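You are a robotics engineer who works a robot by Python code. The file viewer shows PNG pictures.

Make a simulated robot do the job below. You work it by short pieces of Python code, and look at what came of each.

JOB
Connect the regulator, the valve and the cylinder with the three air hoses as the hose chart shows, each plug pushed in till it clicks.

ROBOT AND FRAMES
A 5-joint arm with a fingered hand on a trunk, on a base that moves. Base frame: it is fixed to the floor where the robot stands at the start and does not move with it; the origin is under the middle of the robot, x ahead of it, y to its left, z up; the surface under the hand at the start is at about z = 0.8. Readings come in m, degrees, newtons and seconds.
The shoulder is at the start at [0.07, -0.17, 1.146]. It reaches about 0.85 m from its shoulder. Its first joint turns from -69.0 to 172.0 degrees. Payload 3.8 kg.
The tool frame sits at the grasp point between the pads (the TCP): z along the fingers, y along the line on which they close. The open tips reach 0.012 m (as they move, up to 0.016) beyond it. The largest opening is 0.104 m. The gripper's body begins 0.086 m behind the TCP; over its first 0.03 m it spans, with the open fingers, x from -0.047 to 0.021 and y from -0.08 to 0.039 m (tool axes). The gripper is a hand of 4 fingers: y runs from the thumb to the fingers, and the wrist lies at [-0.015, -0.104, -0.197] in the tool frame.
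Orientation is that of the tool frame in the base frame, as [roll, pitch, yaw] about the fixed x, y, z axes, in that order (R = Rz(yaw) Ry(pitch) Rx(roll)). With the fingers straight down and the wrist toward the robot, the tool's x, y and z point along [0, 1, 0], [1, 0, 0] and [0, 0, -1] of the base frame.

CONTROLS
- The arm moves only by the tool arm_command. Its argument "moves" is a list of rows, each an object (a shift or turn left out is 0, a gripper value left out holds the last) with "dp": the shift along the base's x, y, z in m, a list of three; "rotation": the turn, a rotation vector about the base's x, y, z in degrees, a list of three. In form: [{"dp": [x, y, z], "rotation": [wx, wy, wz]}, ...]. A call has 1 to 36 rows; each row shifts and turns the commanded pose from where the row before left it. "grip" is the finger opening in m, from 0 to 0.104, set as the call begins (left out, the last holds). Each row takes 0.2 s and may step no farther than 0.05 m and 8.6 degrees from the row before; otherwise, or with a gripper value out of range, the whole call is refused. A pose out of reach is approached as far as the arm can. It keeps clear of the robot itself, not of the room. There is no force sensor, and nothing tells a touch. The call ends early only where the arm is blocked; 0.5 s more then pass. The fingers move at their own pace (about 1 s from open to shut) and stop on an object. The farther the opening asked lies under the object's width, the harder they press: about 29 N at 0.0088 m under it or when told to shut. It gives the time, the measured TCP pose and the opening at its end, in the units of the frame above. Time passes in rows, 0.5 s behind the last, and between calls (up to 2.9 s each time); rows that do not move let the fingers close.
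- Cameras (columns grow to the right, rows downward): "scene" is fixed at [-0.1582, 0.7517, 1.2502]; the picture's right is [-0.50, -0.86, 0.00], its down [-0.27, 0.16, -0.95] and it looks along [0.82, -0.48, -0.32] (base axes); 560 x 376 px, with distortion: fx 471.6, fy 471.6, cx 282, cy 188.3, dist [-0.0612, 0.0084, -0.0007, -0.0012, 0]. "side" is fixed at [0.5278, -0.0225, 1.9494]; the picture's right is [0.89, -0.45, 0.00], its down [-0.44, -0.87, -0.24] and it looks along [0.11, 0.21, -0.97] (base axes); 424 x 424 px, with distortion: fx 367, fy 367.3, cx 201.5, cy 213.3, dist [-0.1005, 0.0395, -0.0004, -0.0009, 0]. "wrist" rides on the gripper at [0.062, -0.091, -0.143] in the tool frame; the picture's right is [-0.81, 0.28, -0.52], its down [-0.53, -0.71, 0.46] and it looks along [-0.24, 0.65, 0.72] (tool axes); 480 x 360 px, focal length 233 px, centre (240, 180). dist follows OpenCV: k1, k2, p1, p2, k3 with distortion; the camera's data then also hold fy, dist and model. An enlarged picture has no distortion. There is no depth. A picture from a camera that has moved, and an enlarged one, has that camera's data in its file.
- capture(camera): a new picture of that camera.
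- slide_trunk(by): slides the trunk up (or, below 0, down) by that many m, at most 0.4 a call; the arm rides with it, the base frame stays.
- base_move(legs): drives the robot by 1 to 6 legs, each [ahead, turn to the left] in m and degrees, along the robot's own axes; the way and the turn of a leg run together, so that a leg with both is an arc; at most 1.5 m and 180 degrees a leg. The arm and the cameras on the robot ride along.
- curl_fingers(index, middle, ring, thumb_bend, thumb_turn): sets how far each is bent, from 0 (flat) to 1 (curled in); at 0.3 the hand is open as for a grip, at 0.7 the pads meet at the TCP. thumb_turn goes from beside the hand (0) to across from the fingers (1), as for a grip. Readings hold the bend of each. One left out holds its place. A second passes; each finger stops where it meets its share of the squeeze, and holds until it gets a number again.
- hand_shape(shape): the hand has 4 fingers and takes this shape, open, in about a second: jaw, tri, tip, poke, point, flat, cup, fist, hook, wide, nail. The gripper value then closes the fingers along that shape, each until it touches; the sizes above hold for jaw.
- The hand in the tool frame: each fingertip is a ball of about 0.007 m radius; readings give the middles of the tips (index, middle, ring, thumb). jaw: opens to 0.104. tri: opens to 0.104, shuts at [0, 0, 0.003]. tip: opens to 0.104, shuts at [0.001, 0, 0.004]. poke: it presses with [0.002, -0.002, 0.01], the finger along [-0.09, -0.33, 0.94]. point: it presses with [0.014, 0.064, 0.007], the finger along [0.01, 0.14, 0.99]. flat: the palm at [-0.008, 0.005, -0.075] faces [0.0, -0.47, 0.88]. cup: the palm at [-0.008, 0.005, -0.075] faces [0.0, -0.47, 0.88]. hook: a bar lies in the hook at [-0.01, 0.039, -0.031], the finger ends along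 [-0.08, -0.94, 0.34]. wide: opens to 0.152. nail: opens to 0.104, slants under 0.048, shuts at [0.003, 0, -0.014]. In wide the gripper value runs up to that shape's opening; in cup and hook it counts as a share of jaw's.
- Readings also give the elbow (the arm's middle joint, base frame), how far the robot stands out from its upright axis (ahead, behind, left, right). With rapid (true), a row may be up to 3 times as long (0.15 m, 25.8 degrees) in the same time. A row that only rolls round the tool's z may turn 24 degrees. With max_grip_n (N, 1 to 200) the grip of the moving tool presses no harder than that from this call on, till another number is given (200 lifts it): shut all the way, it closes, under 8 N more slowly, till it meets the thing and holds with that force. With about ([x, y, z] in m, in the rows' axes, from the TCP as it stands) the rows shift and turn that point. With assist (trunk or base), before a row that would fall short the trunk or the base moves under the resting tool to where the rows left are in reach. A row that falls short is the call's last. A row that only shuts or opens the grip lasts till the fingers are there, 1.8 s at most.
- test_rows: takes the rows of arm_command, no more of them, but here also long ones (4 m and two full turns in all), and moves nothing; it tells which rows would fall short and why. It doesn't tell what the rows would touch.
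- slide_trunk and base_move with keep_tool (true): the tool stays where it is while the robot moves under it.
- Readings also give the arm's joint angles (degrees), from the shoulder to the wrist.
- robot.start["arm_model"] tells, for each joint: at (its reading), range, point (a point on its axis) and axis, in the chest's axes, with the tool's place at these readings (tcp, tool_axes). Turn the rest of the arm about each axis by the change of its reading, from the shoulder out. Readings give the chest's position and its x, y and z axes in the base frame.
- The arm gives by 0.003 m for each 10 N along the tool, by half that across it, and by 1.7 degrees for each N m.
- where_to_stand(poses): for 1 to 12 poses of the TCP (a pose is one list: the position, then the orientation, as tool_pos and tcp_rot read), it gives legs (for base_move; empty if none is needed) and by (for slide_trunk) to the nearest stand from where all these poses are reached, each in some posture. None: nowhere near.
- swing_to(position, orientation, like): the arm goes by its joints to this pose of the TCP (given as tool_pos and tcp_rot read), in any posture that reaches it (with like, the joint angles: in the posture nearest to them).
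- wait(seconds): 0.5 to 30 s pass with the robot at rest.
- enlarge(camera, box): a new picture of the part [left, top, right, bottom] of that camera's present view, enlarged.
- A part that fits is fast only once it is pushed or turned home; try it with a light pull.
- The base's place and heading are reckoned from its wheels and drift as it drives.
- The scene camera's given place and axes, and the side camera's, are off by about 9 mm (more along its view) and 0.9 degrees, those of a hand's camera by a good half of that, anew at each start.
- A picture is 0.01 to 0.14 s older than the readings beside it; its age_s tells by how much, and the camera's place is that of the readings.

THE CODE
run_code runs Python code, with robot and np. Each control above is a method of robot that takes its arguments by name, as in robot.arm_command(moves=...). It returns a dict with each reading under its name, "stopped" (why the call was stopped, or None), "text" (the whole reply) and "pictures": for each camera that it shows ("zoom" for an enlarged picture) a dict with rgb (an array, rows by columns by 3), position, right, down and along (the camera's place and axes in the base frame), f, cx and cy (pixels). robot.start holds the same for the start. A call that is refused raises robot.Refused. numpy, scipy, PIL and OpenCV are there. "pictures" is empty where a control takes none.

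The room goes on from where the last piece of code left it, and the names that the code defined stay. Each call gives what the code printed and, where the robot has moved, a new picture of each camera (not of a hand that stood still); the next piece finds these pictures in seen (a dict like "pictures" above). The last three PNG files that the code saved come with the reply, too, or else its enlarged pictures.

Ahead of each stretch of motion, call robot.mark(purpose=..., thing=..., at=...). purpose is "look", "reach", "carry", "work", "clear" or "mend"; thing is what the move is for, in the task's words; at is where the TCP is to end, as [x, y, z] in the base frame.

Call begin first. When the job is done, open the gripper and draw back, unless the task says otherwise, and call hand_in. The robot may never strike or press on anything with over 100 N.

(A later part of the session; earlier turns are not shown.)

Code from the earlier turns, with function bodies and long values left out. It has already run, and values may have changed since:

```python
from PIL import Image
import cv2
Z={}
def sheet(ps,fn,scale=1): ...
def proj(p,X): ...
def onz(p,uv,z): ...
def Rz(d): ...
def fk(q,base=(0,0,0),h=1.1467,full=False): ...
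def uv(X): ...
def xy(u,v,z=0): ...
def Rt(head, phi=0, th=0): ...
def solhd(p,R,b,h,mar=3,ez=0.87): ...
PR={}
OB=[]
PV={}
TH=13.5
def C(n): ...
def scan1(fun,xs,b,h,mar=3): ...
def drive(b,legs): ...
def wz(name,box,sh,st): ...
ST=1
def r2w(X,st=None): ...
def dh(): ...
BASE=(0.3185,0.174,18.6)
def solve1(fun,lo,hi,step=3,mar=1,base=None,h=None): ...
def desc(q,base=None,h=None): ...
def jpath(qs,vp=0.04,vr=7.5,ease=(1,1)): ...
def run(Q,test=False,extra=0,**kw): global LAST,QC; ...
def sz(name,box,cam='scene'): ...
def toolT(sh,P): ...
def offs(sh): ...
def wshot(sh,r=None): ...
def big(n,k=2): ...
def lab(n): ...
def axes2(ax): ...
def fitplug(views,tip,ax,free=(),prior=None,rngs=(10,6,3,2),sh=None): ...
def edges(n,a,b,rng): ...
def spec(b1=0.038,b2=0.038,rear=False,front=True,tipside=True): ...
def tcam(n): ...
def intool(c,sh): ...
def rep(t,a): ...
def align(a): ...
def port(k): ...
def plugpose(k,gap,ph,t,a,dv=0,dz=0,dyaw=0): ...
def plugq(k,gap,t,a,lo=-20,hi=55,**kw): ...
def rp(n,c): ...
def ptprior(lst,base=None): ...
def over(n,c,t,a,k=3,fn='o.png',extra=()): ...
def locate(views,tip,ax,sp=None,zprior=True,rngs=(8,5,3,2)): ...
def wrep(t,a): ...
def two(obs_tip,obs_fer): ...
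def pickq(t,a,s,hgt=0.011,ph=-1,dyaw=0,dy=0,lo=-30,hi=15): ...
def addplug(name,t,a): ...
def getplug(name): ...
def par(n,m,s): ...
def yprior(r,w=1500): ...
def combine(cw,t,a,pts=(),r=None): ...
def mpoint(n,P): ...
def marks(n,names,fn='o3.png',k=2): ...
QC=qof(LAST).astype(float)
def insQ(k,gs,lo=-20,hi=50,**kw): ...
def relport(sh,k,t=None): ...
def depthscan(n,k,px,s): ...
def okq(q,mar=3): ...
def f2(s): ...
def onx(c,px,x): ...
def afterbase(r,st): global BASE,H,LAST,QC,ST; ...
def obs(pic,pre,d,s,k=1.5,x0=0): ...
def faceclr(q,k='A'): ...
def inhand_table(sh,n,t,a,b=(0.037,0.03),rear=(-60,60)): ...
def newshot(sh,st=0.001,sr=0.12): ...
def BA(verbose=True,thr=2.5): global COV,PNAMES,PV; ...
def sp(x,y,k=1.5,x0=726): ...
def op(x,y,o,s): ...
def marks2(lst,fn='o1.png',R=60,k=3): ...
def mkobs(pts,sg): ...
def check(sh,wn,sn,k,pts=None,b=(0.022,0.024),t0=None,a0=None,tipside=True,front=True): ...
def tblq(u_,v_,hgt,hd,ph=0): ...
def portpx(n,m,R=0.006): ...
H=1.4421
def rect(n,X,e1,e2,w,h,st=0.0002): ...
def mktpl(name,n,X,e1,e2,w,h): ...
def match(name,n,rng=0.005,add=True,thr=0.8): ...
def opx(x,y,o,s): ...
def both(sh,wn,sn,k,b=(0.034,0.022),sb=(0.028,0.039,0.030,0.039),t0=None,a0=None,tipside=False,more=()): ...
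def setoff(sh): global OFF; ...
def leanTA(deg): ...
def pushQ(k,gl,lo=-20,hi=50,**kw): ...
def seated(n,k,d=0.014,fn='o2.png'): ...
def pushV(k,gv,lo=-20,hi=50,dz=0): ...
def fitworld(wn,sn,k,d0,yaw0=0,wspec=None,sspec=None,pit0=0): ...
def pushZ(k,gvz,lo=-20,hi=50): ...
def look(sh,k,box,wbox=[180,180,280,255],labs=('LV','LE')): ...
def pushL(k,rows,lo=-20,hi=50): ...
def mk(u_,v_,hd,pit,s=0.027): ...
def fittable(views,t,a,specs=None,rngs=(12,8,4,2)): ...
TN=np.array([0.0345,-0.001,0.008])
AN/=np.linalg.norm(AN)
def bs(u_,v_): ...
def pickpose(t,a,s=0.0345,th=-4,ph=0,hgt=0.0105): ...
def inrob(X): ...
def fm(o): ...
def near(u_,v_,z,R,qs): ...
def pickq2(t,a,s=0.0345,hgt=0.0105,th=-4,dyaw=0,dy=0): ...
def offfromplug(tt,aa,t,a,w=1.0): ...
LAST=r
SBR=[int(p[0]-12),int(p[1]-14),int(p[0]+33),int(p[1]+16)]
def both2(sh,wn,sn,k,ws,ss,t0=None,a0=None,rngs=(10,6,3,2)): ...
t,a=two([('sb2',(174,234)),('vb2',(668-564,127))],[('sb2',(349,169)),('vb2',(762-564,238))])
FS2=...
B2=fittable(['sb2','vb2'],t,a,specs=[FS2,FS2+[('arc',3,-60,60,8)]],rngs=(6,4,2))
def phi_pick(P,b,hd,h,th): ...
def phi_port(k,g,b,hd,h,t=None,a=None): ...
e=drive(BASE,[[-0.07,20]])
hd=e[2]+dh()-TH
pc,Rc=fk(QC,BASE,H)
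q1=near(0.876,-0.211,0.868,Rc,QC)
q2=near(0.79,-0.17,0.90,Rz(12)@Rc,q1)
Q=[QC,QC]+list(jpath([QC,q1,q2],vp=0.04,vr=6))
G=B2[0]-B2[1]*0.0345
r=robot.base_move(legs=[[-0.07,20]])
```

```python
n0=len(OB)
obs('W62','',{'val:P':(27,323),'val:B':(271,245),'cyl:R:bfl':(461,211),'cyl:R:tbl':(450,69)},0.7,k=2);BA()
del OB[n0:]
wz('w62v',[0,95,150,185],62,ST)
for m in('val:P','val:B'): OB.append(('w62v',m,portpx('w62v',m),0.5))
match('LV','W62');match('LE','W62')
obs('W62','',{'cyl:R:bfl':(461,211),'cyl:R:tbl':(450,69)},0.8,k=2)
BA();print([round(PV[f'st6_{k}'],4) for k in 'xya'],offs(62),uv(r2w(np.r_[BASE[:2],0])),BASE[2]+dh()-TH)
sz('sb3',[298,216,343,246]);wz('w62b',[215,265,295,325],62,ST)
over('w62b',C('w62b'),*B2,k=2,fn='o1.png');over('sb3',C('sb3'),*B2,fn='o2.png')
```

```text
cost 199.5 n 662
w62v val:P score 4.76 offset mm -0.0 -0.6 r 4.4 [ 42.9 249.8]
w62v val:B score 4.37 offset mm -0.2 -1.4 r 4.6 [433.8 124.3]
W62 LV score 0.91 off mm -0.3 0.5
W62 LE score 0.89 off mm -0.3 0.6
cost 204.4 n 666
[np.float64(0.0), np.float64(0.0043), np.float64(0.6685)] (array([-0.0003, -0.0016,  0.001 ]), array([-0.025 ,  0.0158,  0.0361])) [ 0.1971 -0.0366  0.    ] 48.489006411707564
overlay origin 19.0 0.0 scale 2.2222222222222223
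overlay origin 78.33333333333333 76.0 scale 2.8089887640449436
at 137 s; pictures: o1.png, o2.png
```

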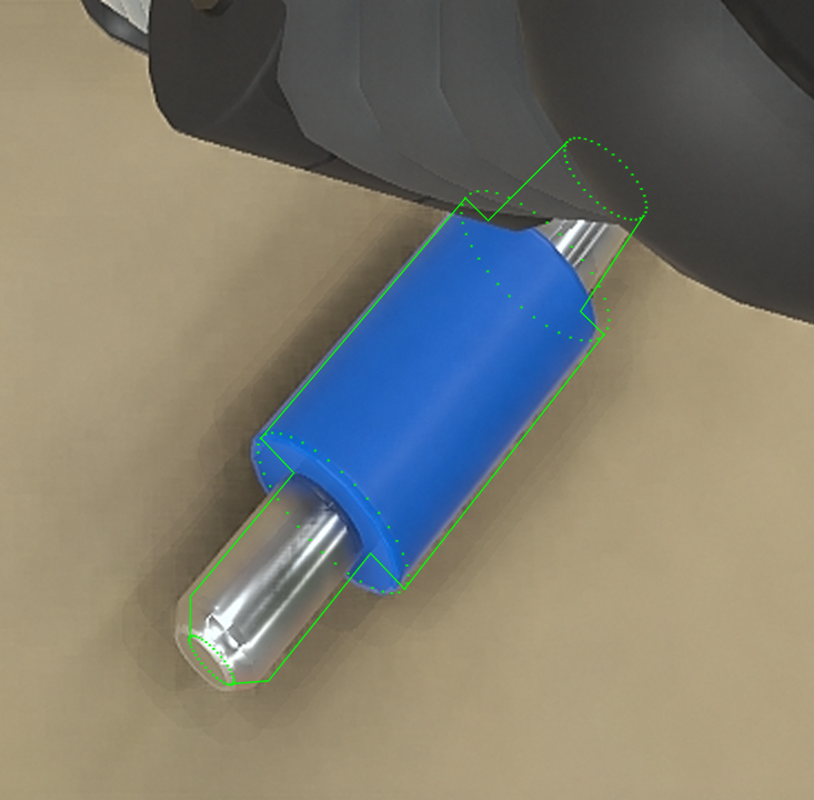

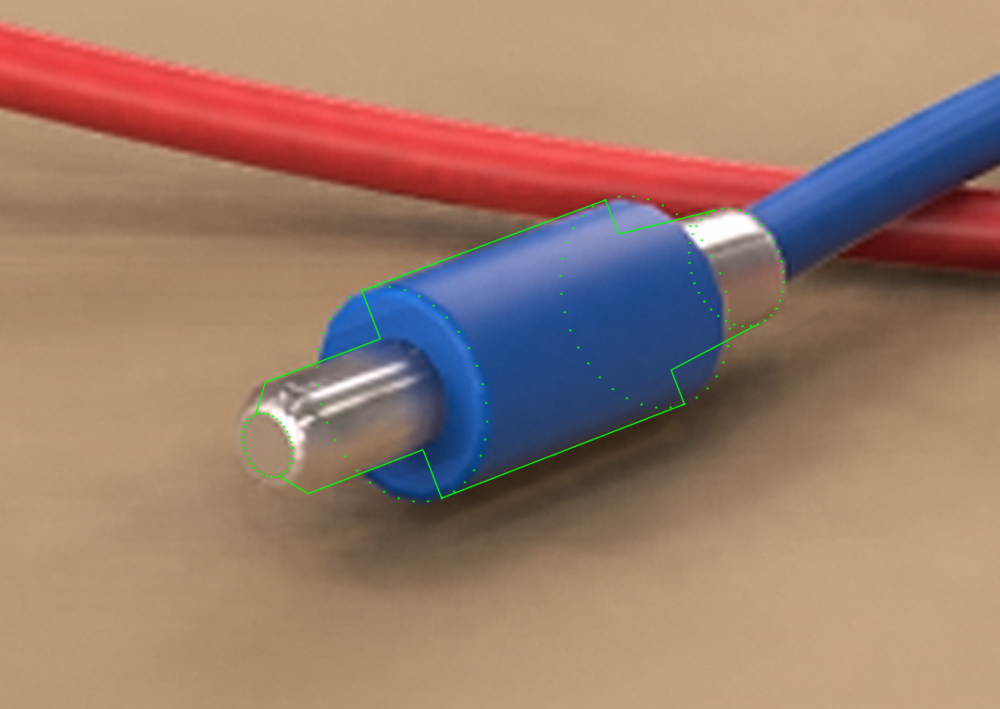

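```python
OFF=np.array([-0.0003,-0.0008,0.0004])
for th in(-3,-5,-7): print(desc(pickq2(*B2,th=th)))
qh=pickq2(*B2,hgt=0.030,th=-5.5);qm=pickq2(*B2,s=0.0345,hgt=0.055,th=-5.5,dyaw=-12,dy=0.008)
Q=jpath([QC,qm,qh],vp=0.04,vr=8)
for q in Q: print(desc(q))
```

```text
q [-24.5  32.5 106.9 -61.2  67.5] uvz [ 0.6978 -0.0343  0.8112] head 91.3 th -3.0 phi 3.5
q [-25.7  33.2 106.9 -58.5  69.6] uvz [ 0.6978 -0.0343  0.8112] head 91.2 th -5.0 phi 2.8
q [-26.8  33.9 106.8 -55.7  71.7] uvz [ 0.6978 -0.0343  0.8112] head 91.2 th -7.0 phi 2.3
q [   1.5   30.   103.  -110.9  109.9] uvz [ 0.7616 -0.0152  0.8986] head 27.3 th -4.7 phi 6.8
q [  -0.6   30.8  104.9 -109.5  108.8] uvz [ 0.7584 -0.0204  0.8983] head 30.1 th -5.2 phi 6.2
q [  -4.5   32.2  108.  -106.3  106.3] uvz [ 0.7519 -0.0289  0.8965] head 35.6 th -5.6 phi 5.2
q [  -9.4   33.7  111.2 -101.3  102.5] uvz [ 0.7428 -0.037   0.8913] head 43.5 th -5.6 phi 4.2
q [-13.7  34.8 113.1 -95.8  98.3] uvz [ 0.734  -0.0417  0.8841] head 51.4 th -5.3 phi 3.6
q [-17.4  35.6 114.2 -89.8  93.8] uvz [ 0.7256 -0.0435  0.8757] head 59.3 th -4.9 phi 3.4
q [-20.6  36.1 114.7 -83.4  89.1] uvz [ 0.7174 -0.0426  0.867 ] head 67.2 th -4.8 phi 3.2
q [-23.3  36.4 114.9 -76.8  84.2] uvz [ 0.7096 -0.039   0.8591] head 75.1 th -5.1 phi 3.0
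q [-25.5  36.3 114.4 -69.6  78.9] uvz [ 0.7025 -0.0338  0.8505] head 83.0 th -5.7 phi 2.5
q [-26.8  35.9 112.2 -63.6  74.5] uvz [ 0.6992 -0.034   0.8375] head 88.5 th -5.6 phi 2.0
q [-27.3  35.7 111.  -60.4  72.3] uvz [ 0.6978 -0.0343  0.8307] head 91.3 th -5.5 phi 1.8
at 137 s; pictures: none, as the robot has not moved
```

```python
qh=pickq2(*B2,hgt=0.030,th=-5);Q=jpath([QC,qm,qh],vp=0.04,vr=8)
r=run(Q,grip=0.023)
wshot(63)
p=np.array([proj(C('W63'),B2[0]-B2[1]*s) for s in(0,0.05)]);c=p.mean(0);wz('w63',[int(c[0]-50),int(c[1]-37),int(c[0]+50),int(c[1]+38)],63,ST)
sz('s63',[290,205,350,245])
tt,aa=inhand_table(63,'w63',*B2,b=(0.038,0.030),rear=(20,70));d=offfromplug(tt,aa,*B2);print(d*1000)
sheet([Z['w63'],Z['s63']],'c.png',1.3)
```

```text
t 139.9 stopped None pos [0.6861, 0.1201, 0.8327] rot [-178.1, -5.0, 104.2] open 0.0241 q [-26.9  35.3 111.1 -61.3  71.5] chest [0.1981, 0.0046, 1.3622] [-0.814, 0.126]
   tips [[0.0082, 0.0194, 0.0034], [-0.0093, 0.0185, 0.0038], [-0.0253, -0.0068, -0.0557], [0.0005, -0.0205, 0.0027]] [0.61, 0.61, 0.95, 0.6, 1.0]
   aim [0.6878 0.1195 0.8307] q [-27.   35.5 111.  -61.1  71.7] err mm [-1.7  0.6  2. ] rot err [-0.   0.   0.1]
tip in tool mm [33.23  1.86 25.75] axis [ 0.9989 -0.0033  0.0464] yaw -0.2 pitch(z) 2.7 at x=0: [ 0.    1.97 24.21]
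median res px 0.19
tip in tool mm [34.53  0.95 25.18] axis [0.9989 0.0057 0.046 ] yaw 0.3 pitch(z) 2.6 at x=0: [ 0.    0.76 23.59]
body rear x -0.00542732615246317 TCP height 0.031093522864876322
[ 0.0675 -2.7738  0.7153]
at 140 s; pictures: scene, wrist, side, fit.png, c.png
```

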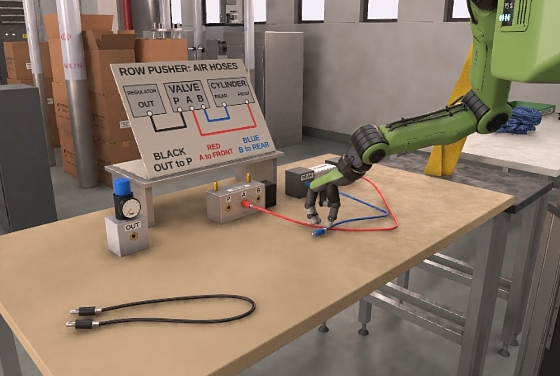

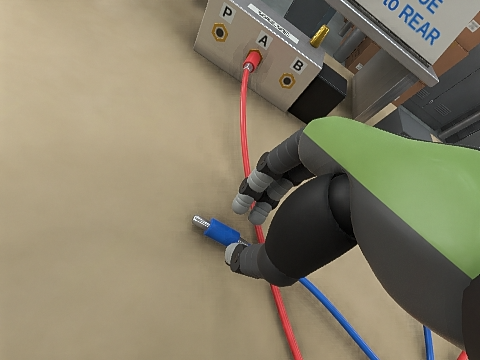

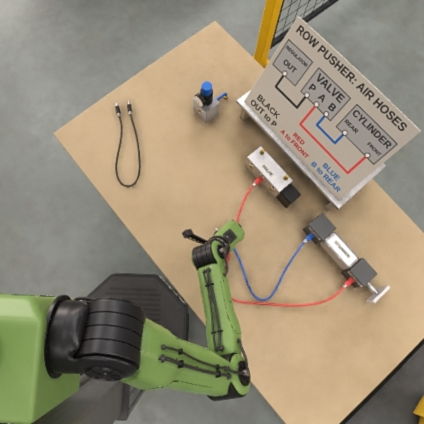

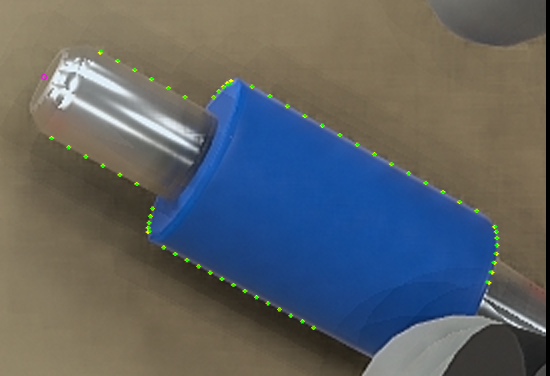

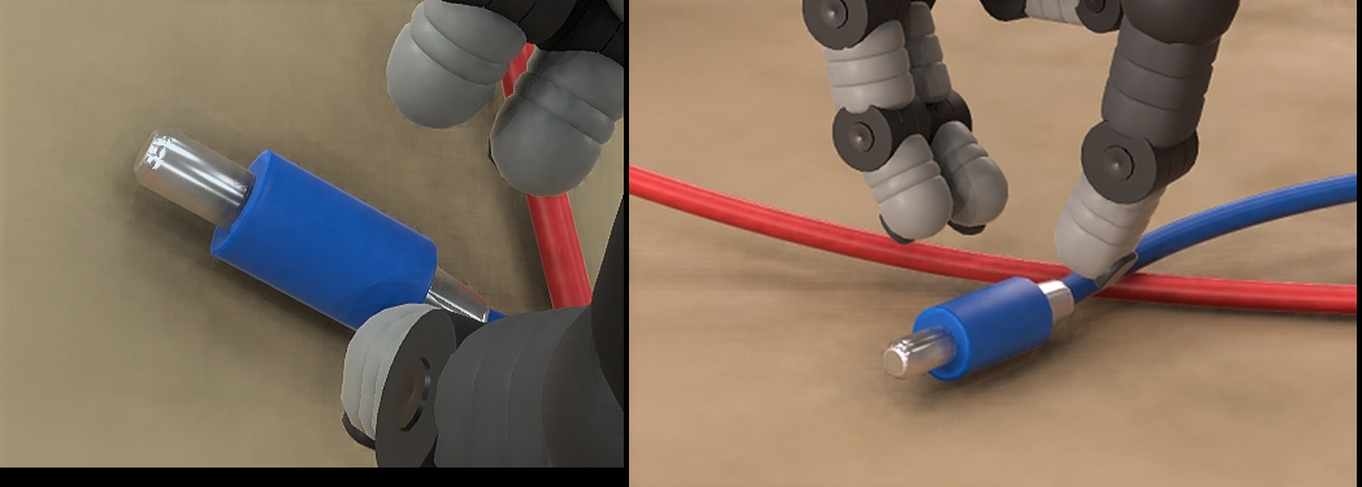

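```python
RH=np.array([onz(C('vb2'),(x-564,y),0.8055) for x,y in[(811,280),(829,180),(852,90)]]);print(np.array([uv(x) for x in RH]).round(4))
OFF=np.array([0.0,-0.0025,0.0007])
qg=pickq2(*B2,s=0.0340,hgt=0.0104,th=-4.5,dy=-0.0005);print(desc(qg))
p,R=fk(qg,BASE,H);Xm=r2w(p+OFF+R@np.array([-0.0093,0.0185,0.0038]));dl=(RH[2]-RH[0])[:2];dl/=np.linalg.norm(dl)
print(uv(Xm),'gap',abs(np.cross(dl,(Xm-RH[1])[:2])))
```

```text
[[ 0.7007 -0.0719  0.8055]
 [ 0.7277 -0.05    0.8055]
 [ 0.7541 -0.0316  0.8055]]
q [-25.   32.7 106.8 -59.4  68.6] uvz [ 0.6973 -0.0321  0.8108] head 91.2 th -4.5 phi 3.1
[ 0.7152 -0.043   0.806 ] gap 0.013127514299495234
at 140 s; pictures: none, as the robot has not moved
```

```python
qg=pickq2(*B2,s=0.0340,hgt=0.0108,th=-4.5,dy=-0.0005)
r=run(jpath([QC,qg],vp=0.008,vr=5,ease=(0,1)))
wshot(64);wz('w64',[180,180,280,255],64,ST);sz('s64',[290,205,350,245])
p_,R_=toolT(64,PV);tt=R_.T@(B2[0]-p_);aa=R_.T@B2[1];tt[0]=0.0345
t,a,_=fitplug([('w64',tcam('w64'),spec(0.038,0.030,rear=(30,60)))],tt,aa,prior=lambda t_,a_,s:[((p_+R_@(t_-a_*0.027))[2]-(B2[0]-B2[1]*0.027)[2])*3000,((R_@a_)[2]-B2[1][2])*300]);rep(t,a);print(p_[2]-PV['z0'])
sheet([Z['w64'],Z['s64']],'c.png',1.3)
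```

```text
t 141.0 stopped None pos [0.686, 0.1214, 0.8145] rot [-177.0, -4.4, 104.1] open 0.0245 q [-25.   32.8 107.1 -59.7  68.6] chest [0.1978, 0.0044, 1.3623] [-0.814, 0.126]
   tips [[0.0082, 0.0194, 0.0034], [-0.0087, 0.0183, 0.0039], [-0.0253, -0.0068, -0.0557], [0.0005, -0.0205, 0.0027]] [0.61, 0.62, 0.95, 0.6, 1.0]
   aim [0.6869 0.1216 0.8112] q [-25.   32.7 106.9 -59.5  68.7] err mm [-0.9 -0.2  3.3] rot err [-0.1 -0.1  0. ]
median res px 0.16
tip in tool mm [34.8  -0.37  6.15] axis [0.9993 0.0046 0.036 ] yaw 0.3 pitch(z) 2.1 at x=0: [ 0.   -0.53  4.9 ]
0.01177078235797202
at 141 s; pictures: scene, wrist, side, fit.png, c.png
```

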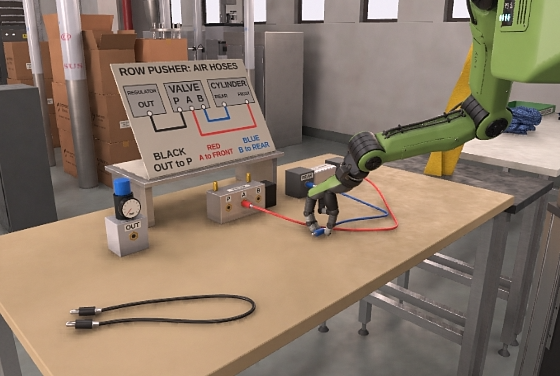

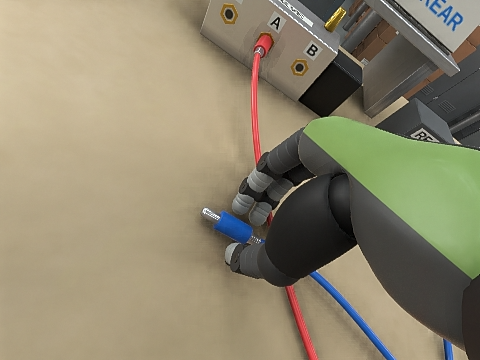

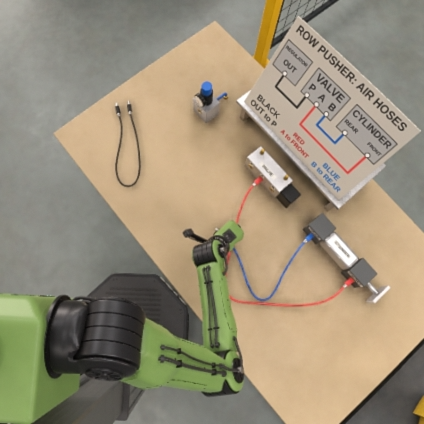

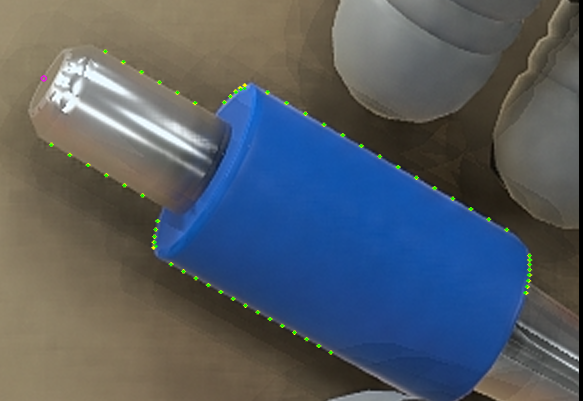

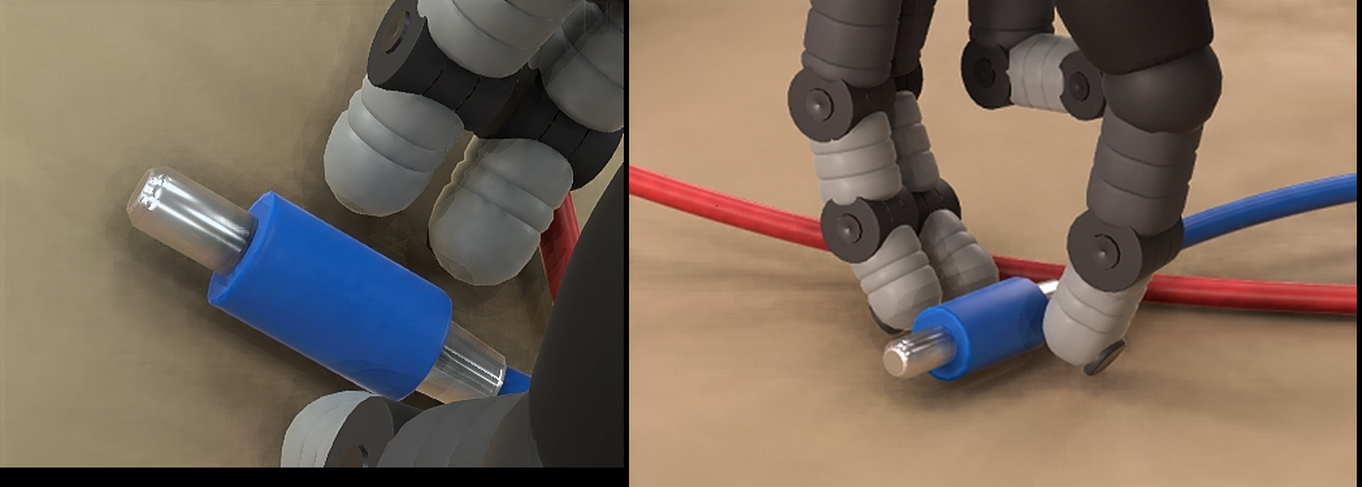

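```python
for n in('w52','w64'):
    t_,a_,_=fitplug([(n,tcam(n),spec(0.038,0.030,rear=(30,60)))],np.array([0.0348,-0.0008,0.0058]),aa,prior=lambda t_,a_,s:[(a_[2]-0.037)*300]);rep(t_,a_)
wz('w64v',[205,0,325,90],64,ST)
for m in('val:P','val:B'): OB.append(('w64v',m,portpx('w64v',m),0.6))
BA();p_,R_=toolT(64,PV);print(p_[2]-PV['z0'],offs(64))
cs=intool(C('s64'),64);im=big('s64',3)
for f in np.array(LAST['fingertips'])[[0,1,3]]:
    p=proj(cs,f);rr=cs['f']*0.007/np.linalg.norm(f-cs['position']);cv2.circle(im,tuple(((p+.5)*3).astype(int).tolist()),int(rr*3),(0,255,0),1)
Image.fromarray(im[500:950,450:1250]).save('c.png')
```

```text
median res px 0.25
tip in tool mm [35.3  -1.3   5.47] axis [ 0.9993 -0.0048  0.0372] yaw -0.3 pitch(z) 2.1 at x=0: [ 0.   -1.13  4.15]
median res px 0.2
tip in tool mm [34.86 -0.44  6.03] axis [0.9993 0.0055 0.0371] yaw 0.3 pitch(z) 2.1 at x=0: [ 0.   -0.63  4.74]
w64v val:P score 4.56 offset mm -0.0 -1.6 r 4.6 [95.8 56.9]
w64v val:B score 4.47 offset mm -0.4 -1.8 r 4.6 [377.3 270.7]
cost 206.7 n 670
0.012559512171645415 (array([-0.0001, -0.0028,  0.0024]), array([-0.1129, -0.2238,  0.0542]))
at 141 s; pictures: fit.png, c.png
```

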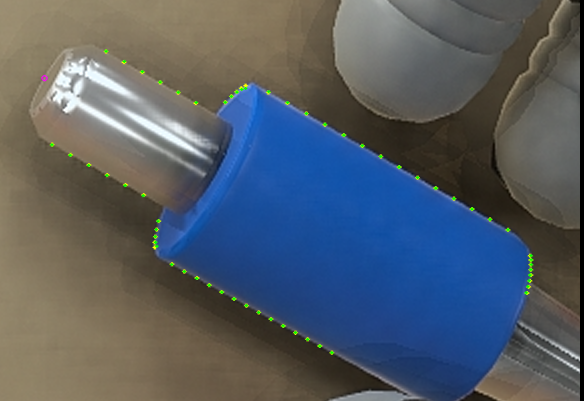

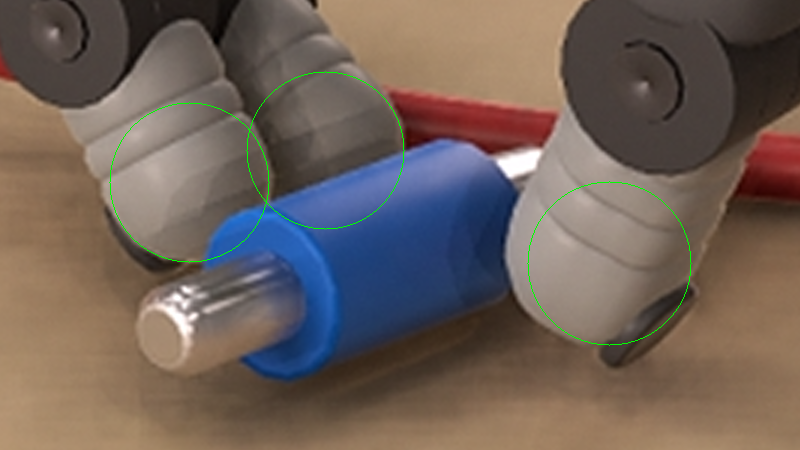

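```python
qg=pickq2(*B2,s=0.0340,hgt=0.0101,th=-4.5,dy=-0.0005)
r=run([QC,qg,qg],grip=0,max_grip_n=12)
wshot(65);wz('w65',[180,180,280,255],65,ST);sz('s65',[290,205,350,245])
t,a,_=fitplug([('w65',tcam('w65'),spec(0.036,0.028,rear=(30,60)))],np.array([0.035,-0.0005,0.0065]),aa,prior=yprior(LAST));rep(t,a)
sheet([Z['w65'],Z['s65']],'c.png',1.3)
```

```text
t 141.8 stopped None pos [0.6859, 0.1215, 0.8143] rot [-177.0, -4.4, 104.1] open 0.0095 q [-25.   32.8 107.1 -59.7  68.6] chest [0.1978, 0.0045, 1.3622] [-0.814, 0.126]
   tips [[0.0094, 0.011, 0.004], [-0.0088, 0.0096, 0.0045], [-0.0253, -0.0068, -0.0557], [0.0002, -0.0148, 0.0026]] [0.66, 0.68, 0.95, 0.65, 1.0]
   aim [0.6864 0.1215 0.8104] q [-25.   32.6 106.9 -59.5  68.6] err mm [-0.5  0.   3.9] rot err [-0.1 -0.2  0.1]
median res px 0.19
tip in tool mm [34.71 -1.49  5.8 ] axis [0.9984 0.0109 0.0554] yaw 0.6 pitch(z) 3.2 at x=0: [ 0.   -1.87  3.88]
at 142 s; pictures: scene, wrist, side, fit.png, c.png
```

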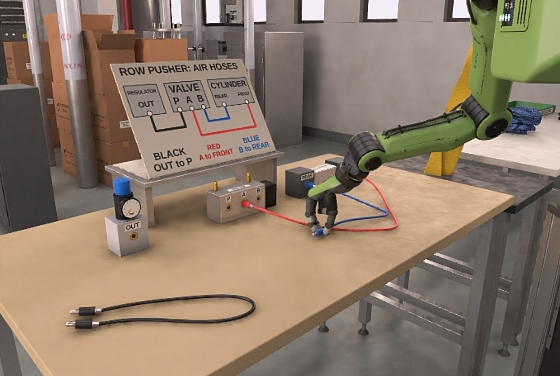

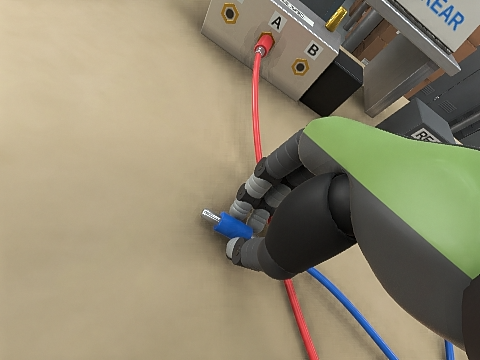

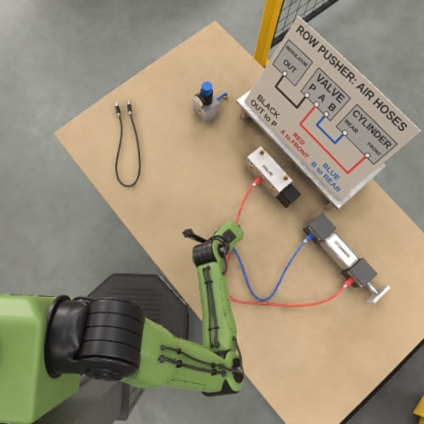

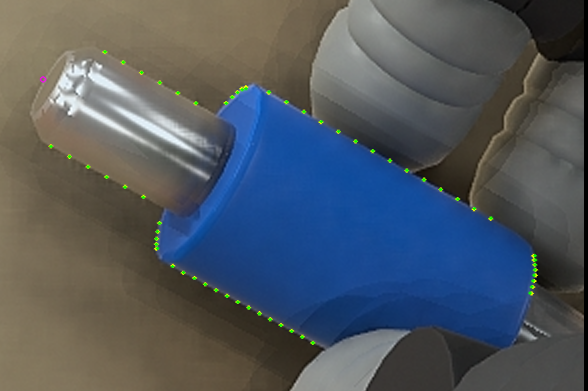

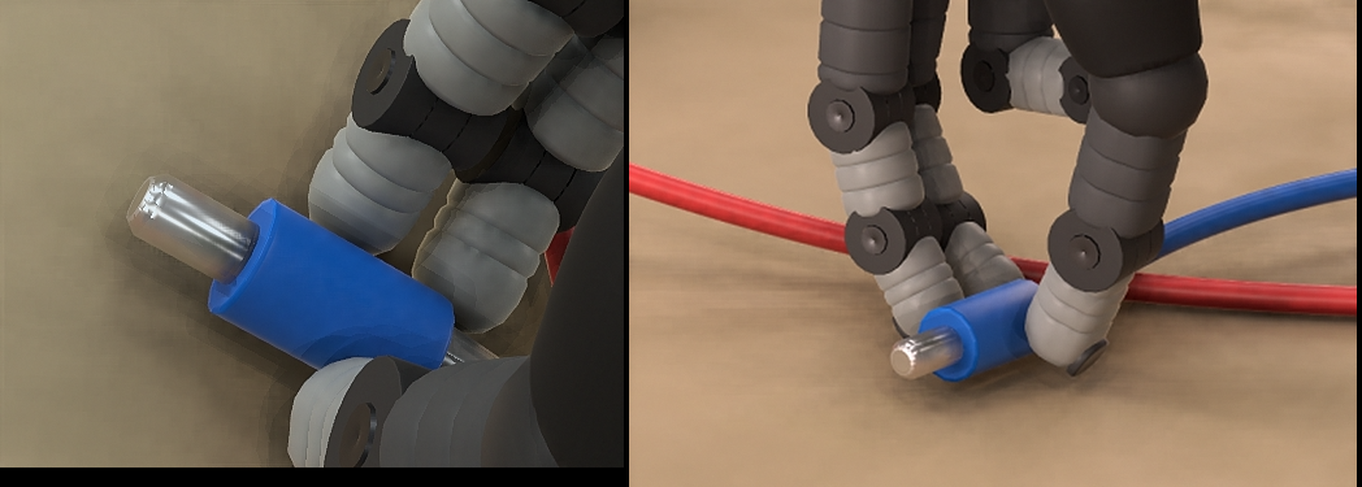

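```python
TIP,AXP=t,a;OFF=np.array([-0.0002,-0.0015,0.001])
pc,Rc=fk(QC,BASE,H)
q1=near(0.699,-0.032,0.832,Rc,QC);q3=plugq('B',0.04,TIP,AXP,dz=0.009,dv=-0.002,dyaw=3);q4=plugq('B',0.006,TIP,AXP)
q2=near(0.745,-0.04,0.858,Rz(-42)@Rc,(q1+q3)/2)
Q=jpath([QC,q1,q2,q3,q4],vp=0.03,vr=7)
for q in Q: print(desc(q))
print(desc(plugq('B',-0.028,TIP,AXP)))
```

```text
q [-25.   32.6 106.9 -59.5  68.6] uvz [ 0.6973 -0.0321  0.8104] head 91.2 th -4.5 phi 3.2
q [-25.5  33.6 108.8 -60.7  69.3] uvz [ 0.6985 -0.0312  0.8206] head 91.5 th -4.5 phi 2.6
q [-26.   34.8 111.1 -64.4  71.7] uvz [ 0.6981 -0.0362  0.8309] head 89.4 th -3.7 phi 2.7
q [-24.9  34.7 110.8 -69.9  75.8] uvz [ 0.6991 -0.0473  0.8299] head 82.8 th -2.2 phi 4.1
q [-22.9  34.4 110.3 -75.2  80.1] uvz [ 0.7044 -0.0526  0.8322] head 76.0 th -1.5 phi 4.8
q [-20.4  34.1 109.5 -80.3  84.4] uvz [ 0.7121 -0.0538  0.8367] head 69.2 th -1.4 phi 5.0
q [-17.6  33.7 108.6 -84.9  88.8] uvz [ 0.7215 -0.0519  0.8428] head 62.4 th -1.9 phi 5.0
q [-14.4  33.3 107.5 -89.1  93.3] uvz [ 0.7325 -0.0473  0.8501] head 55.7 th -2.9 phi 5.0
q [-10.9  32.8 106.  -92.5  97.9] uvz [ 0.7456 -0.0397  0.8583] head 49.1 th -4.7 phi 5.2
q [ -7.5  32.2 103.7 -95.2 102.5] uvz [ 0.7587 -0.0335  0.8631] head 42.4 th -6.3 phi 5.7
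q [ -4.2  31.5 100.4 -97.4 106.9] uvz [ 0.7706 -0.0304  0.8635] head 35.6 th -7.1 phi 6.3
q [ -0.7  30.8  96.3 -99.4 111.2] uvz [ 0.7822 -0.0289  0.8618] head 28.7 th -7.5 phi 6.8
q [   3.    30.1   91.3 -101.1  115.2] uvz [ 0.7937 -0.0283  0.8587] head 21.9 th -7.3 phi 7.1
q [   7.3   29.5   85.3 -102.6  118.8] uvz [ 0.8058 -0.028   0.8551] head 15.0 th -6.6 phi 7.2
q [  12.5   28.9   77.6 -103.8  121.7] uvz [ 0.8197 -0.0277  0.8521] head 8.4 th -5.3 phi 7.0
q [  19.7   28.7   66.5 -103.8  122.9] uvz [ 0.8395 -0.027   0.8511] head 2.3 th -2.9 phi 6.6
q [ 24.   28.8  58.5 -99.5 122.8] uvz [ 0.8591 -0.0246  0.8455] head 0.7 th -3.1 phi 7.7
q [ 26.3  28.8  54.2 -97.  122.6] uvz [ 0.8688 -0.0237  0.8425] head -0.0 th -3.2 phi 8.5
q [ 34.4  29.9  39.8 -88.5 119.2] uvz [ 0.9029 -0.024   0.8424] head -0.1 th -3.2 phi 10.9
at 142 s; pictures: none, as the robot has not moved
```

```python
q1=near(0.699,-0.032,0.826,Rz(-2)@Rc,QC);q1b=near(0.712,-0.034,0.848,Rz(-18)@Rc,q1);q2=near(0.755,-0.032,0.860,Rz(-48)@Rc,(q1+q3)/2)
Q=jpath([QC,q1,q1b,q2,q3,q4],vp=0.03,vr=7)
print([tuple(uv(r2w(fk(q,BASE,H)[0])).round(3).tolist()) for q in Q])
robot.mark(purpose='carry',thing='blue hose plug to valve port B',at=[float(v) for v in r2w(fk(q4,BASE,H)[0])])
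r=run(Q)
p=proj(C('sc_now'),port('B')[0]);SBB=[int(p[0]-14),int(p[1]-14),int(p[0]+31),int(p[1]+16)]
look(66,'B',SBB)
t,a=check(66,'w66','s66','B',b=(0.036,0.028))
```

```text
[(0.697, -0.032, 0.81), (0.699, -0.031, 0.82), (0.698, -0.035, 0.829), (0.703, -0.036, 0.838), (0.712, -0.034, 0.848), (0.72, -0.035, 0.854), (0.728, -0.037, 0.856), (0.737, -0.037, 0.857), (0.747, -0.035, 0.858), (0.761, -0.03, 0.861), (0.774, -0.026, 0.862), (0.786, -0.025, 0.861), (0.797, -0.024, 0.858), (0.809, -0.025, 0.856), (0.822, -0.026, 0.853), (0.841, -0.027, 0.851), (0.859, -0.025, 0.845), (0.869, -0.024, 0.842)]
t 145.7 stopped None pos [0.85, 0.1658, 0.8429] rot [-171.7, -3.0, 12.7] open 0.0089 q [ 26.4  28.8  54.  -97.1 122.6] chest [0.1982, 0.0048, 1.3622] [-0.814, 0.126]
   tips [[0.0089, 0.0106, 0.0031], [-0.0075, 0.0093, 0.0039], [-0.0249, -0.0043, -0.0661], [-0.0001, -0.0132, 0.003]] [0.68, 0.68, 1.0, 0.65, 1.0]
   aim [0.8517 0.1676 0.8425] q [ 26.3  28.8  54.2 -97.  122.6] err mm [-1.7 -1.8  0.4] rot err [-0.2  0.2 -0.1]
W66 LV score 0.98 off mm -1.2 0.6
W66 LE score 0.98 off mm -1.4 0.7
cost 208.3 n 674
(array([-0.0005, -0.0018,  0.0004]), array([-0.1237,  0.0907, -0.1589])) [-6.1 -1.  -0.6]
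median res px 0.27
tip in tool mm [35.18 -3.29  5.65] axis [ 0.9974 -0.0711  0.0097] yaw -4.1 pitch(z) 0.6 at x=0: [ 0.   -0.78  5.31]
tip rel. port (in, left, up) mm [-5.7  0.8 -0.2] axis yaw 4.1 pitch 3.1
overlay origin 0.0 15.5 scale 2.0833333333333335
overlay origin 93.66666666666667 97.66666666666667 scale 2.798507462686567
at 146 s; pictures: scene, wrist, side, fit.png, o1.png, o2.png
```

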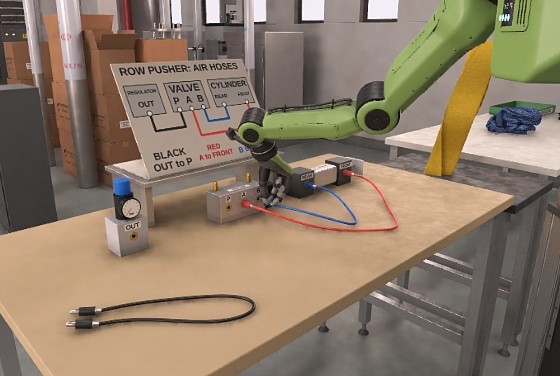

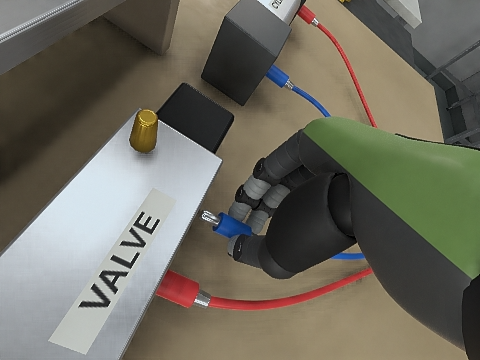

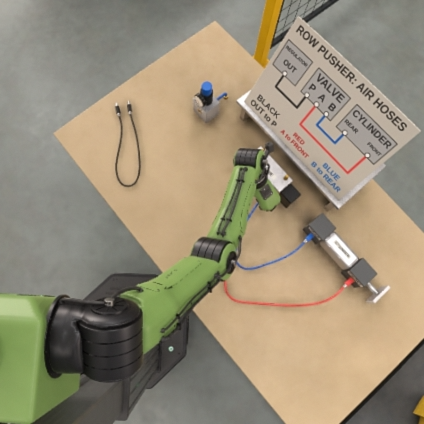

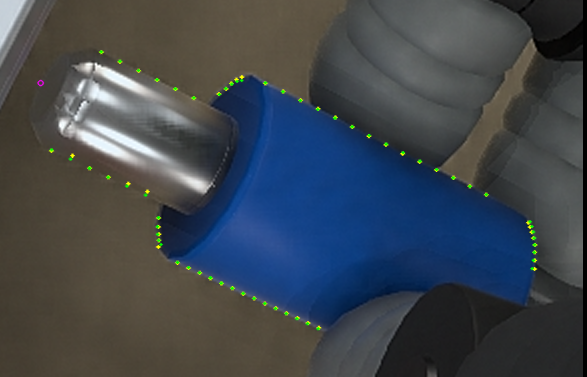

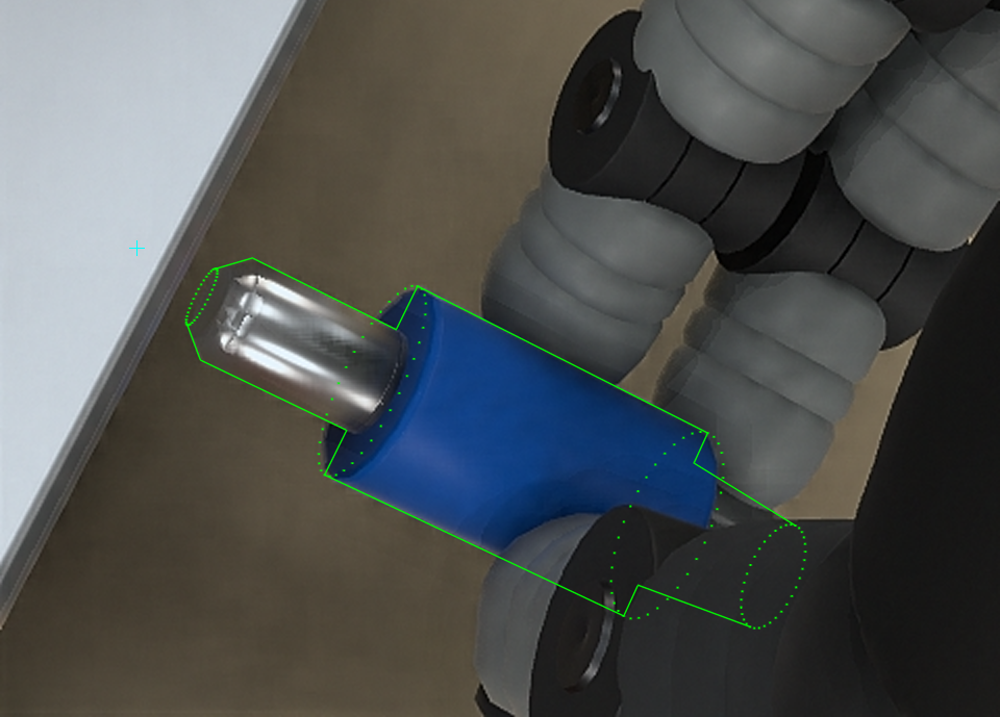

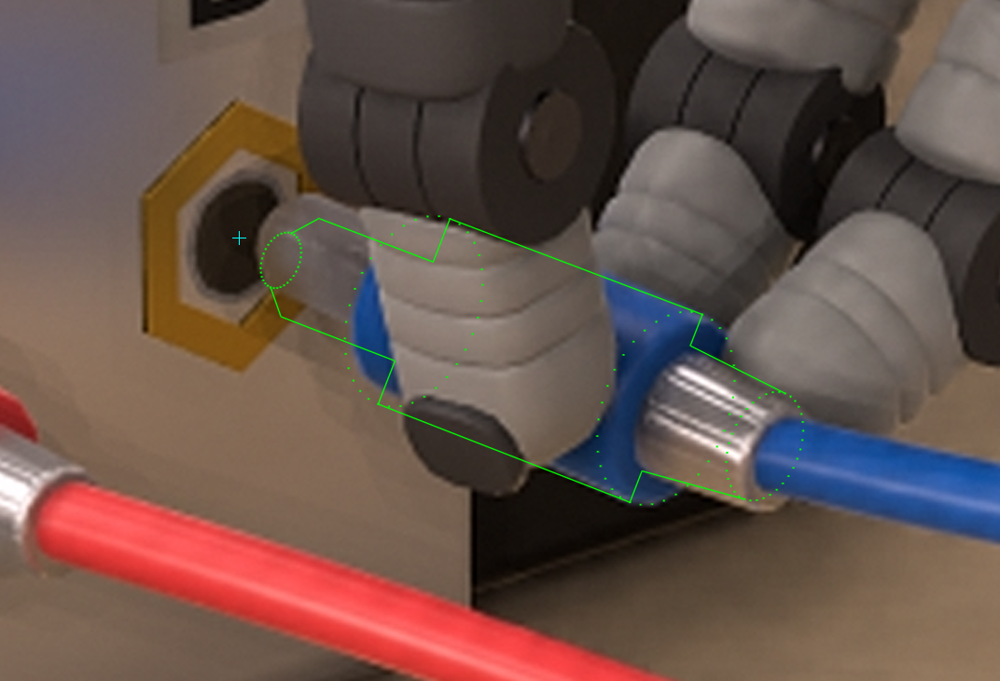

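```python
t0=t+np.array([0,-0.0008,-0.0014]);a0=a+np.array([0,-0.025,-0.045]);a0/=np.linalg.norm(a0)
SSB=[('side','rb',1,0.033,0.039,5),('side','rb',-1,0.034,0.039,5),('side','rt',1,0.003,0.007,5),('side','rt',-1,0.003,0.010,6)]
t,a=both2(66,'w66','s66','B',spec(0.036,0.028,rear=(30,70)),SSB,t0,a0,rngs=(4,3,2))
```

```text
median res px 0.39
tip in tool mm [35.3  -4.69  3.16] axis [ 0.9926 -0.1078 -0.056 ] yaw -6.2 pitch(z) -3.2 at x=0: [ 0.   -0.85  5.15]
tip rel. port (in, left, up) mm [-5.7  1.8  2.5] axis yaw 5.7 pitch 7.2
overlay origin 93.66666666666667 94.66666666666667 scale 2.8011204481792715
at 146 s; pictures: fit.png, o2.png
```

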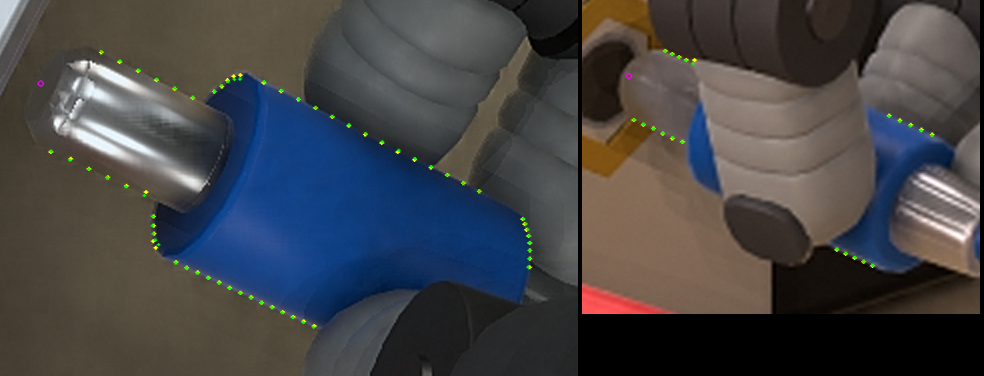

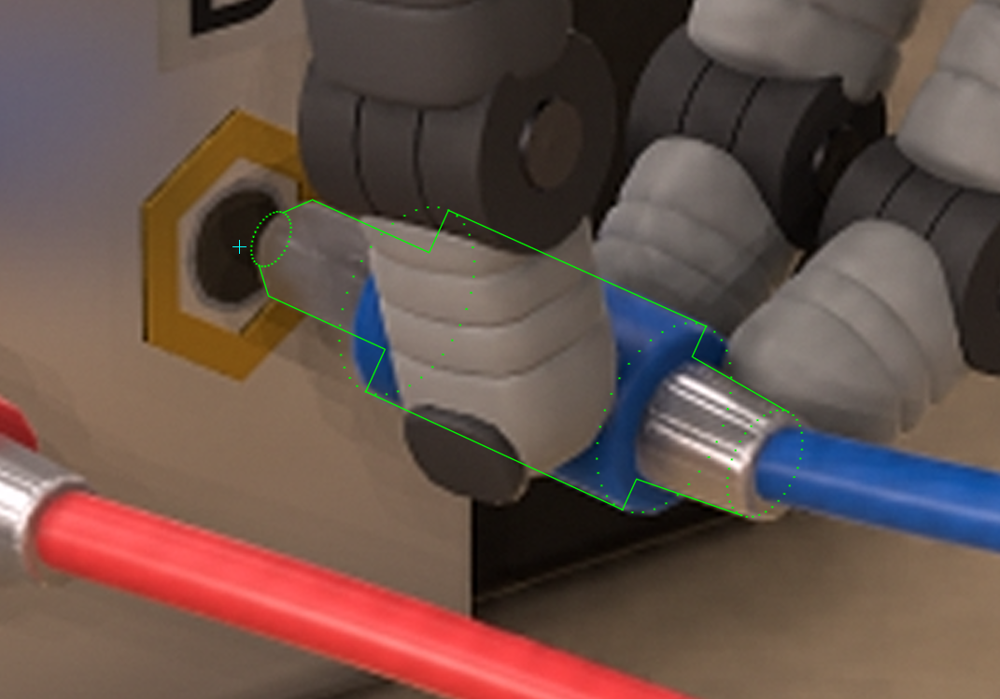

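```python
TIP,AXP=t,a;setoff(66);OFF=OFF+xy(-0.0004,-0.0004,0)
q=plugq('B',0.002,TIP,AXP);print(desc(q),desc(plugq('B',-0.027,TIP,AXP)))
r=run(jpath([QC,q],vp=0.005,vr=3))
look(67,'B',SBB)
t,a=both2(67,'w67','s67','B',spec(0.036,0.028,rear=(30,70),tipside=False),SSB,rngs=(6,4,3,2))
```

```text
OFF mm [-0.5 -1.9  0.4]
Traceback (most recent call last):
  File "code176", line 2, in <module>
    q=plugq('B',0.002,TIP,AXP);print(desc(q),desc(plugq('B',-0.027,TIP,AXP)))
                                             ~~~~^^^^^^^^^^^^^^^^^^^^^^^^^^^
  File "code22", line 8, in desc
    p,R=fk(q,BASE if base is None else base,H if h is None else h);x=R[:,0];y=R[:,1]
        ~~^^^^^^^^^^^^^^^^^^^^^^^^^^^^^^^^^^^^^^^^^^^^^^^^^^^^^^^^
  File "code10", line 14, in fk
    Ri=rod(AX[i],np.radians(q[i]-q0[i])); t=t+R@(PT[i]-Ri@PT[i]); R=R@Ri
                            ~^^^
TypeError: 'NoneType' object is not subscriptable
at 146 s; pictures: none, as the robot has not moved
```

```python
def d2(q,base=None,h=None): return None if q is None else desc(q,base,h)
def pq(k,g,l=0,dyaw=0,base=None,h=None):
    s=solve1(lambda ph:plugpose(k,g,ph,*leanTA(l),dyaw=dyaw),-20,50,step=2,base=base,h=h);return s[0][1] if s else None
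for g,l in[(0.002,0),(-0.008,0),(-0.014,0),(-0.014,2),(-0.027,2),(-0.027,4),(-0.027,6)]: print(g,l,d2(pq('B',g,l)))
for legs in([[0.04,0]],[[0.06,0]],[[0.05,-4]]):
    e=drive(BASE,legs)
    print(legs,[d2(pq('B',g,l,base=e),e) for g,l in[(0.006,0),(-0.027,1.5)]],'ride',desc(QC,e))
print('trunk',[d2(pq('B',g,l,h=1.33),None,1.33) for g,l in[(0.006,0),(-0.027,1.5)]])
```

```text
0.002 0 q [ 38.1  28.6  34.6 -95.7 120.9] uvz [ 0.8731 -0.0221  0.8445] head -5.8 th 4.1 phi 8.1
-0.008 0 q [ 41.6  29.1  28.1 -91.7 119.5] uvz [ 0.8831 -0.0223  0.8445] head -5.7 th 4.2 phi 9.6
-0.014 0 q [ 44.2  29.5  23.3 -88.6 118.5] uvz [ 0.8892 -0.0226  0.8445] head -5.6 th 4.3 phi 10.7
-0.014 2 q [ 40.7  29.2  29.6 -90.9 120.8] uvz [ 0.8889 -0.0223  0.8445] head -6.0 th 2.3 phi 10.0
-0.027 2 None
-0.027 4 q [ 42.8  29.7  25.8 -86.7 120.9] uvz [ 0.9018 -0.0225  0.8445] head -6.4 th 0.4 phi 11.6
-0.027 6 q [ 39.6  29.5  31.6 -88.6 123.1] uvz [ 0.9016 -0.0224  0.8445] head -6.8 th -1.6 phi 11.1
[[0.04, 0]] ['q [  27.6   29.3   50.5 -105.1  123.5] uvz [ 0.8691 -0.0216  0.8447] head -6.2 th 3.5 phi 2.7', 'q [ 34.1  30.5  39.  -96.8 121.3] uvz [ 0.902  -0.022   0.8446] head -6.1 th 2.3 phi 5.8'] ride q [ 26.3  28.8  54.2 -97.  122.6] uvz [0.8955 0.0058 0.8425] head -0.0 th -3.2 phi 8.5
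[[0.06, 0]] ['q [  23.6   29.9   55.8 -108.   124.5] uvz [ 0.8691 -0.0215  0.8447] head -6.3 th 3.3 phi 0.5', 'q [  29.4   31.    45.9 -100.8  122.5] uvz [ 0.902  -0.0218  0.8447] head -6.2 th 2.1 phi 3.2'] ride q [ 26.3  28.8  54.2 -97.  122.6] uvz [0.9088 0.0208 0.8425] head -0.0 th -3.2 phi 8.5
[[0.05, -4]] ['q [  27.5   26.7   54.1 -105.3  121.9] uvz [ 0.8691 -0.0219  0.8446] head -6.0 th 3.9 phi 6.1', 'q [ 33.7  27.8  43.1 -97.7 120. ] uvz [ 0.902  -0.0222  0.8445] head -6.0 th 2.6 phi 8.7'] ride q [ 26.3  28.8  54.2 -97.  122.6] uvz [ 0.9027 -0.0348  0.8425] head -4.0 th -3.2 phi 8.5
trunk ['q [  35.1   29.4   45.5 -104.9  121.1] uvz [ 0.8691 -0.0219  0.8446] head -6.0 th 3.9 phi 6.2', 'q [ 42.8  30.7  31.5 -94.9 118.7] uvz [ 0.902  -0.0223  0.8445] head -6.0 th 2.8 phi 10.0']
at 146 s; pictures: none, as the robot has not moved
```

```python
def tiltq(k,g,l,**kw):
    return solve1(lambda ph:plugpose(k,g,ph,TIP,leanTA(l)[1],**kw),-20,50,step=1)[0][1]
q=tiltq('B',0.002,1.5);print(desc(q))
r=run(jpath([QC,q],vp=0.005,vr=3))
look(67,'B',SBB)
t,a=both2(67,'w67','s67','B',spec(0.036,0.028,rear=(30,70),tipside=False),SSB,rngs=(6,4,3,2))
```

```text
q [ 36.3  28.5  37.6 -96.2 122.3] uvz [ 0.873  -0.022   0.8436] head -6.0 th 2.6 phi 8.1
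t 147.2 stopped None pos [0.8535, 0.169, 0.8446] rot [-171.9, 2.3, 7.0] open 0.0083 q [ 35.9  28.5  38.3 -96.3 122.3] chest [0.1982, 0.0045, 1.3622] [-0.814, 0.126]
   tips [[0.0089, 0.0106, 0.0031], [-0.0086, 0.0078, 0.0039], [-0.0249, -0.0043, -0.0661], [0.001, -0.0139, 0.003]] [0.68, 0.69, 1.0, 0.65, 1.0]
   aim [0.8551 0.1706 0.8436] q [ 36.3  28.5  37.6 -96.2 122.3] err mm [-1.6 -1.6  1. ] rot err [ 0.1 -0.3  0.2]
W67 LV score 0.83 off mm 1.7 0.6
W67 LE score 0.99 off mm 1.8 0.6
cost 210.5 n 678
(array([-0.0005, -0.0019,  0.001 ]), array([ 0.1999, -0.1187,  0.3532])) [-1.5  1.   0.7]
median res px 0.25
tip in tool mm [35.47 -3.6   3.58] axis [ 0.993  -0.0838 -0.0834] yaw -4.8 pitch(z) -4.8 at x=0: [ 0.   -0.6   6.56]
tip rel. port (in, left, up) mm [-1.4 -0.   0.2] axis yaw -1.4 pitch 3.0
overlay origin 94.0 96.66666666666667 scale 3.0395136778115504
at 147 s; pictures: scene, wrist, side, fit.png, o2.png
```

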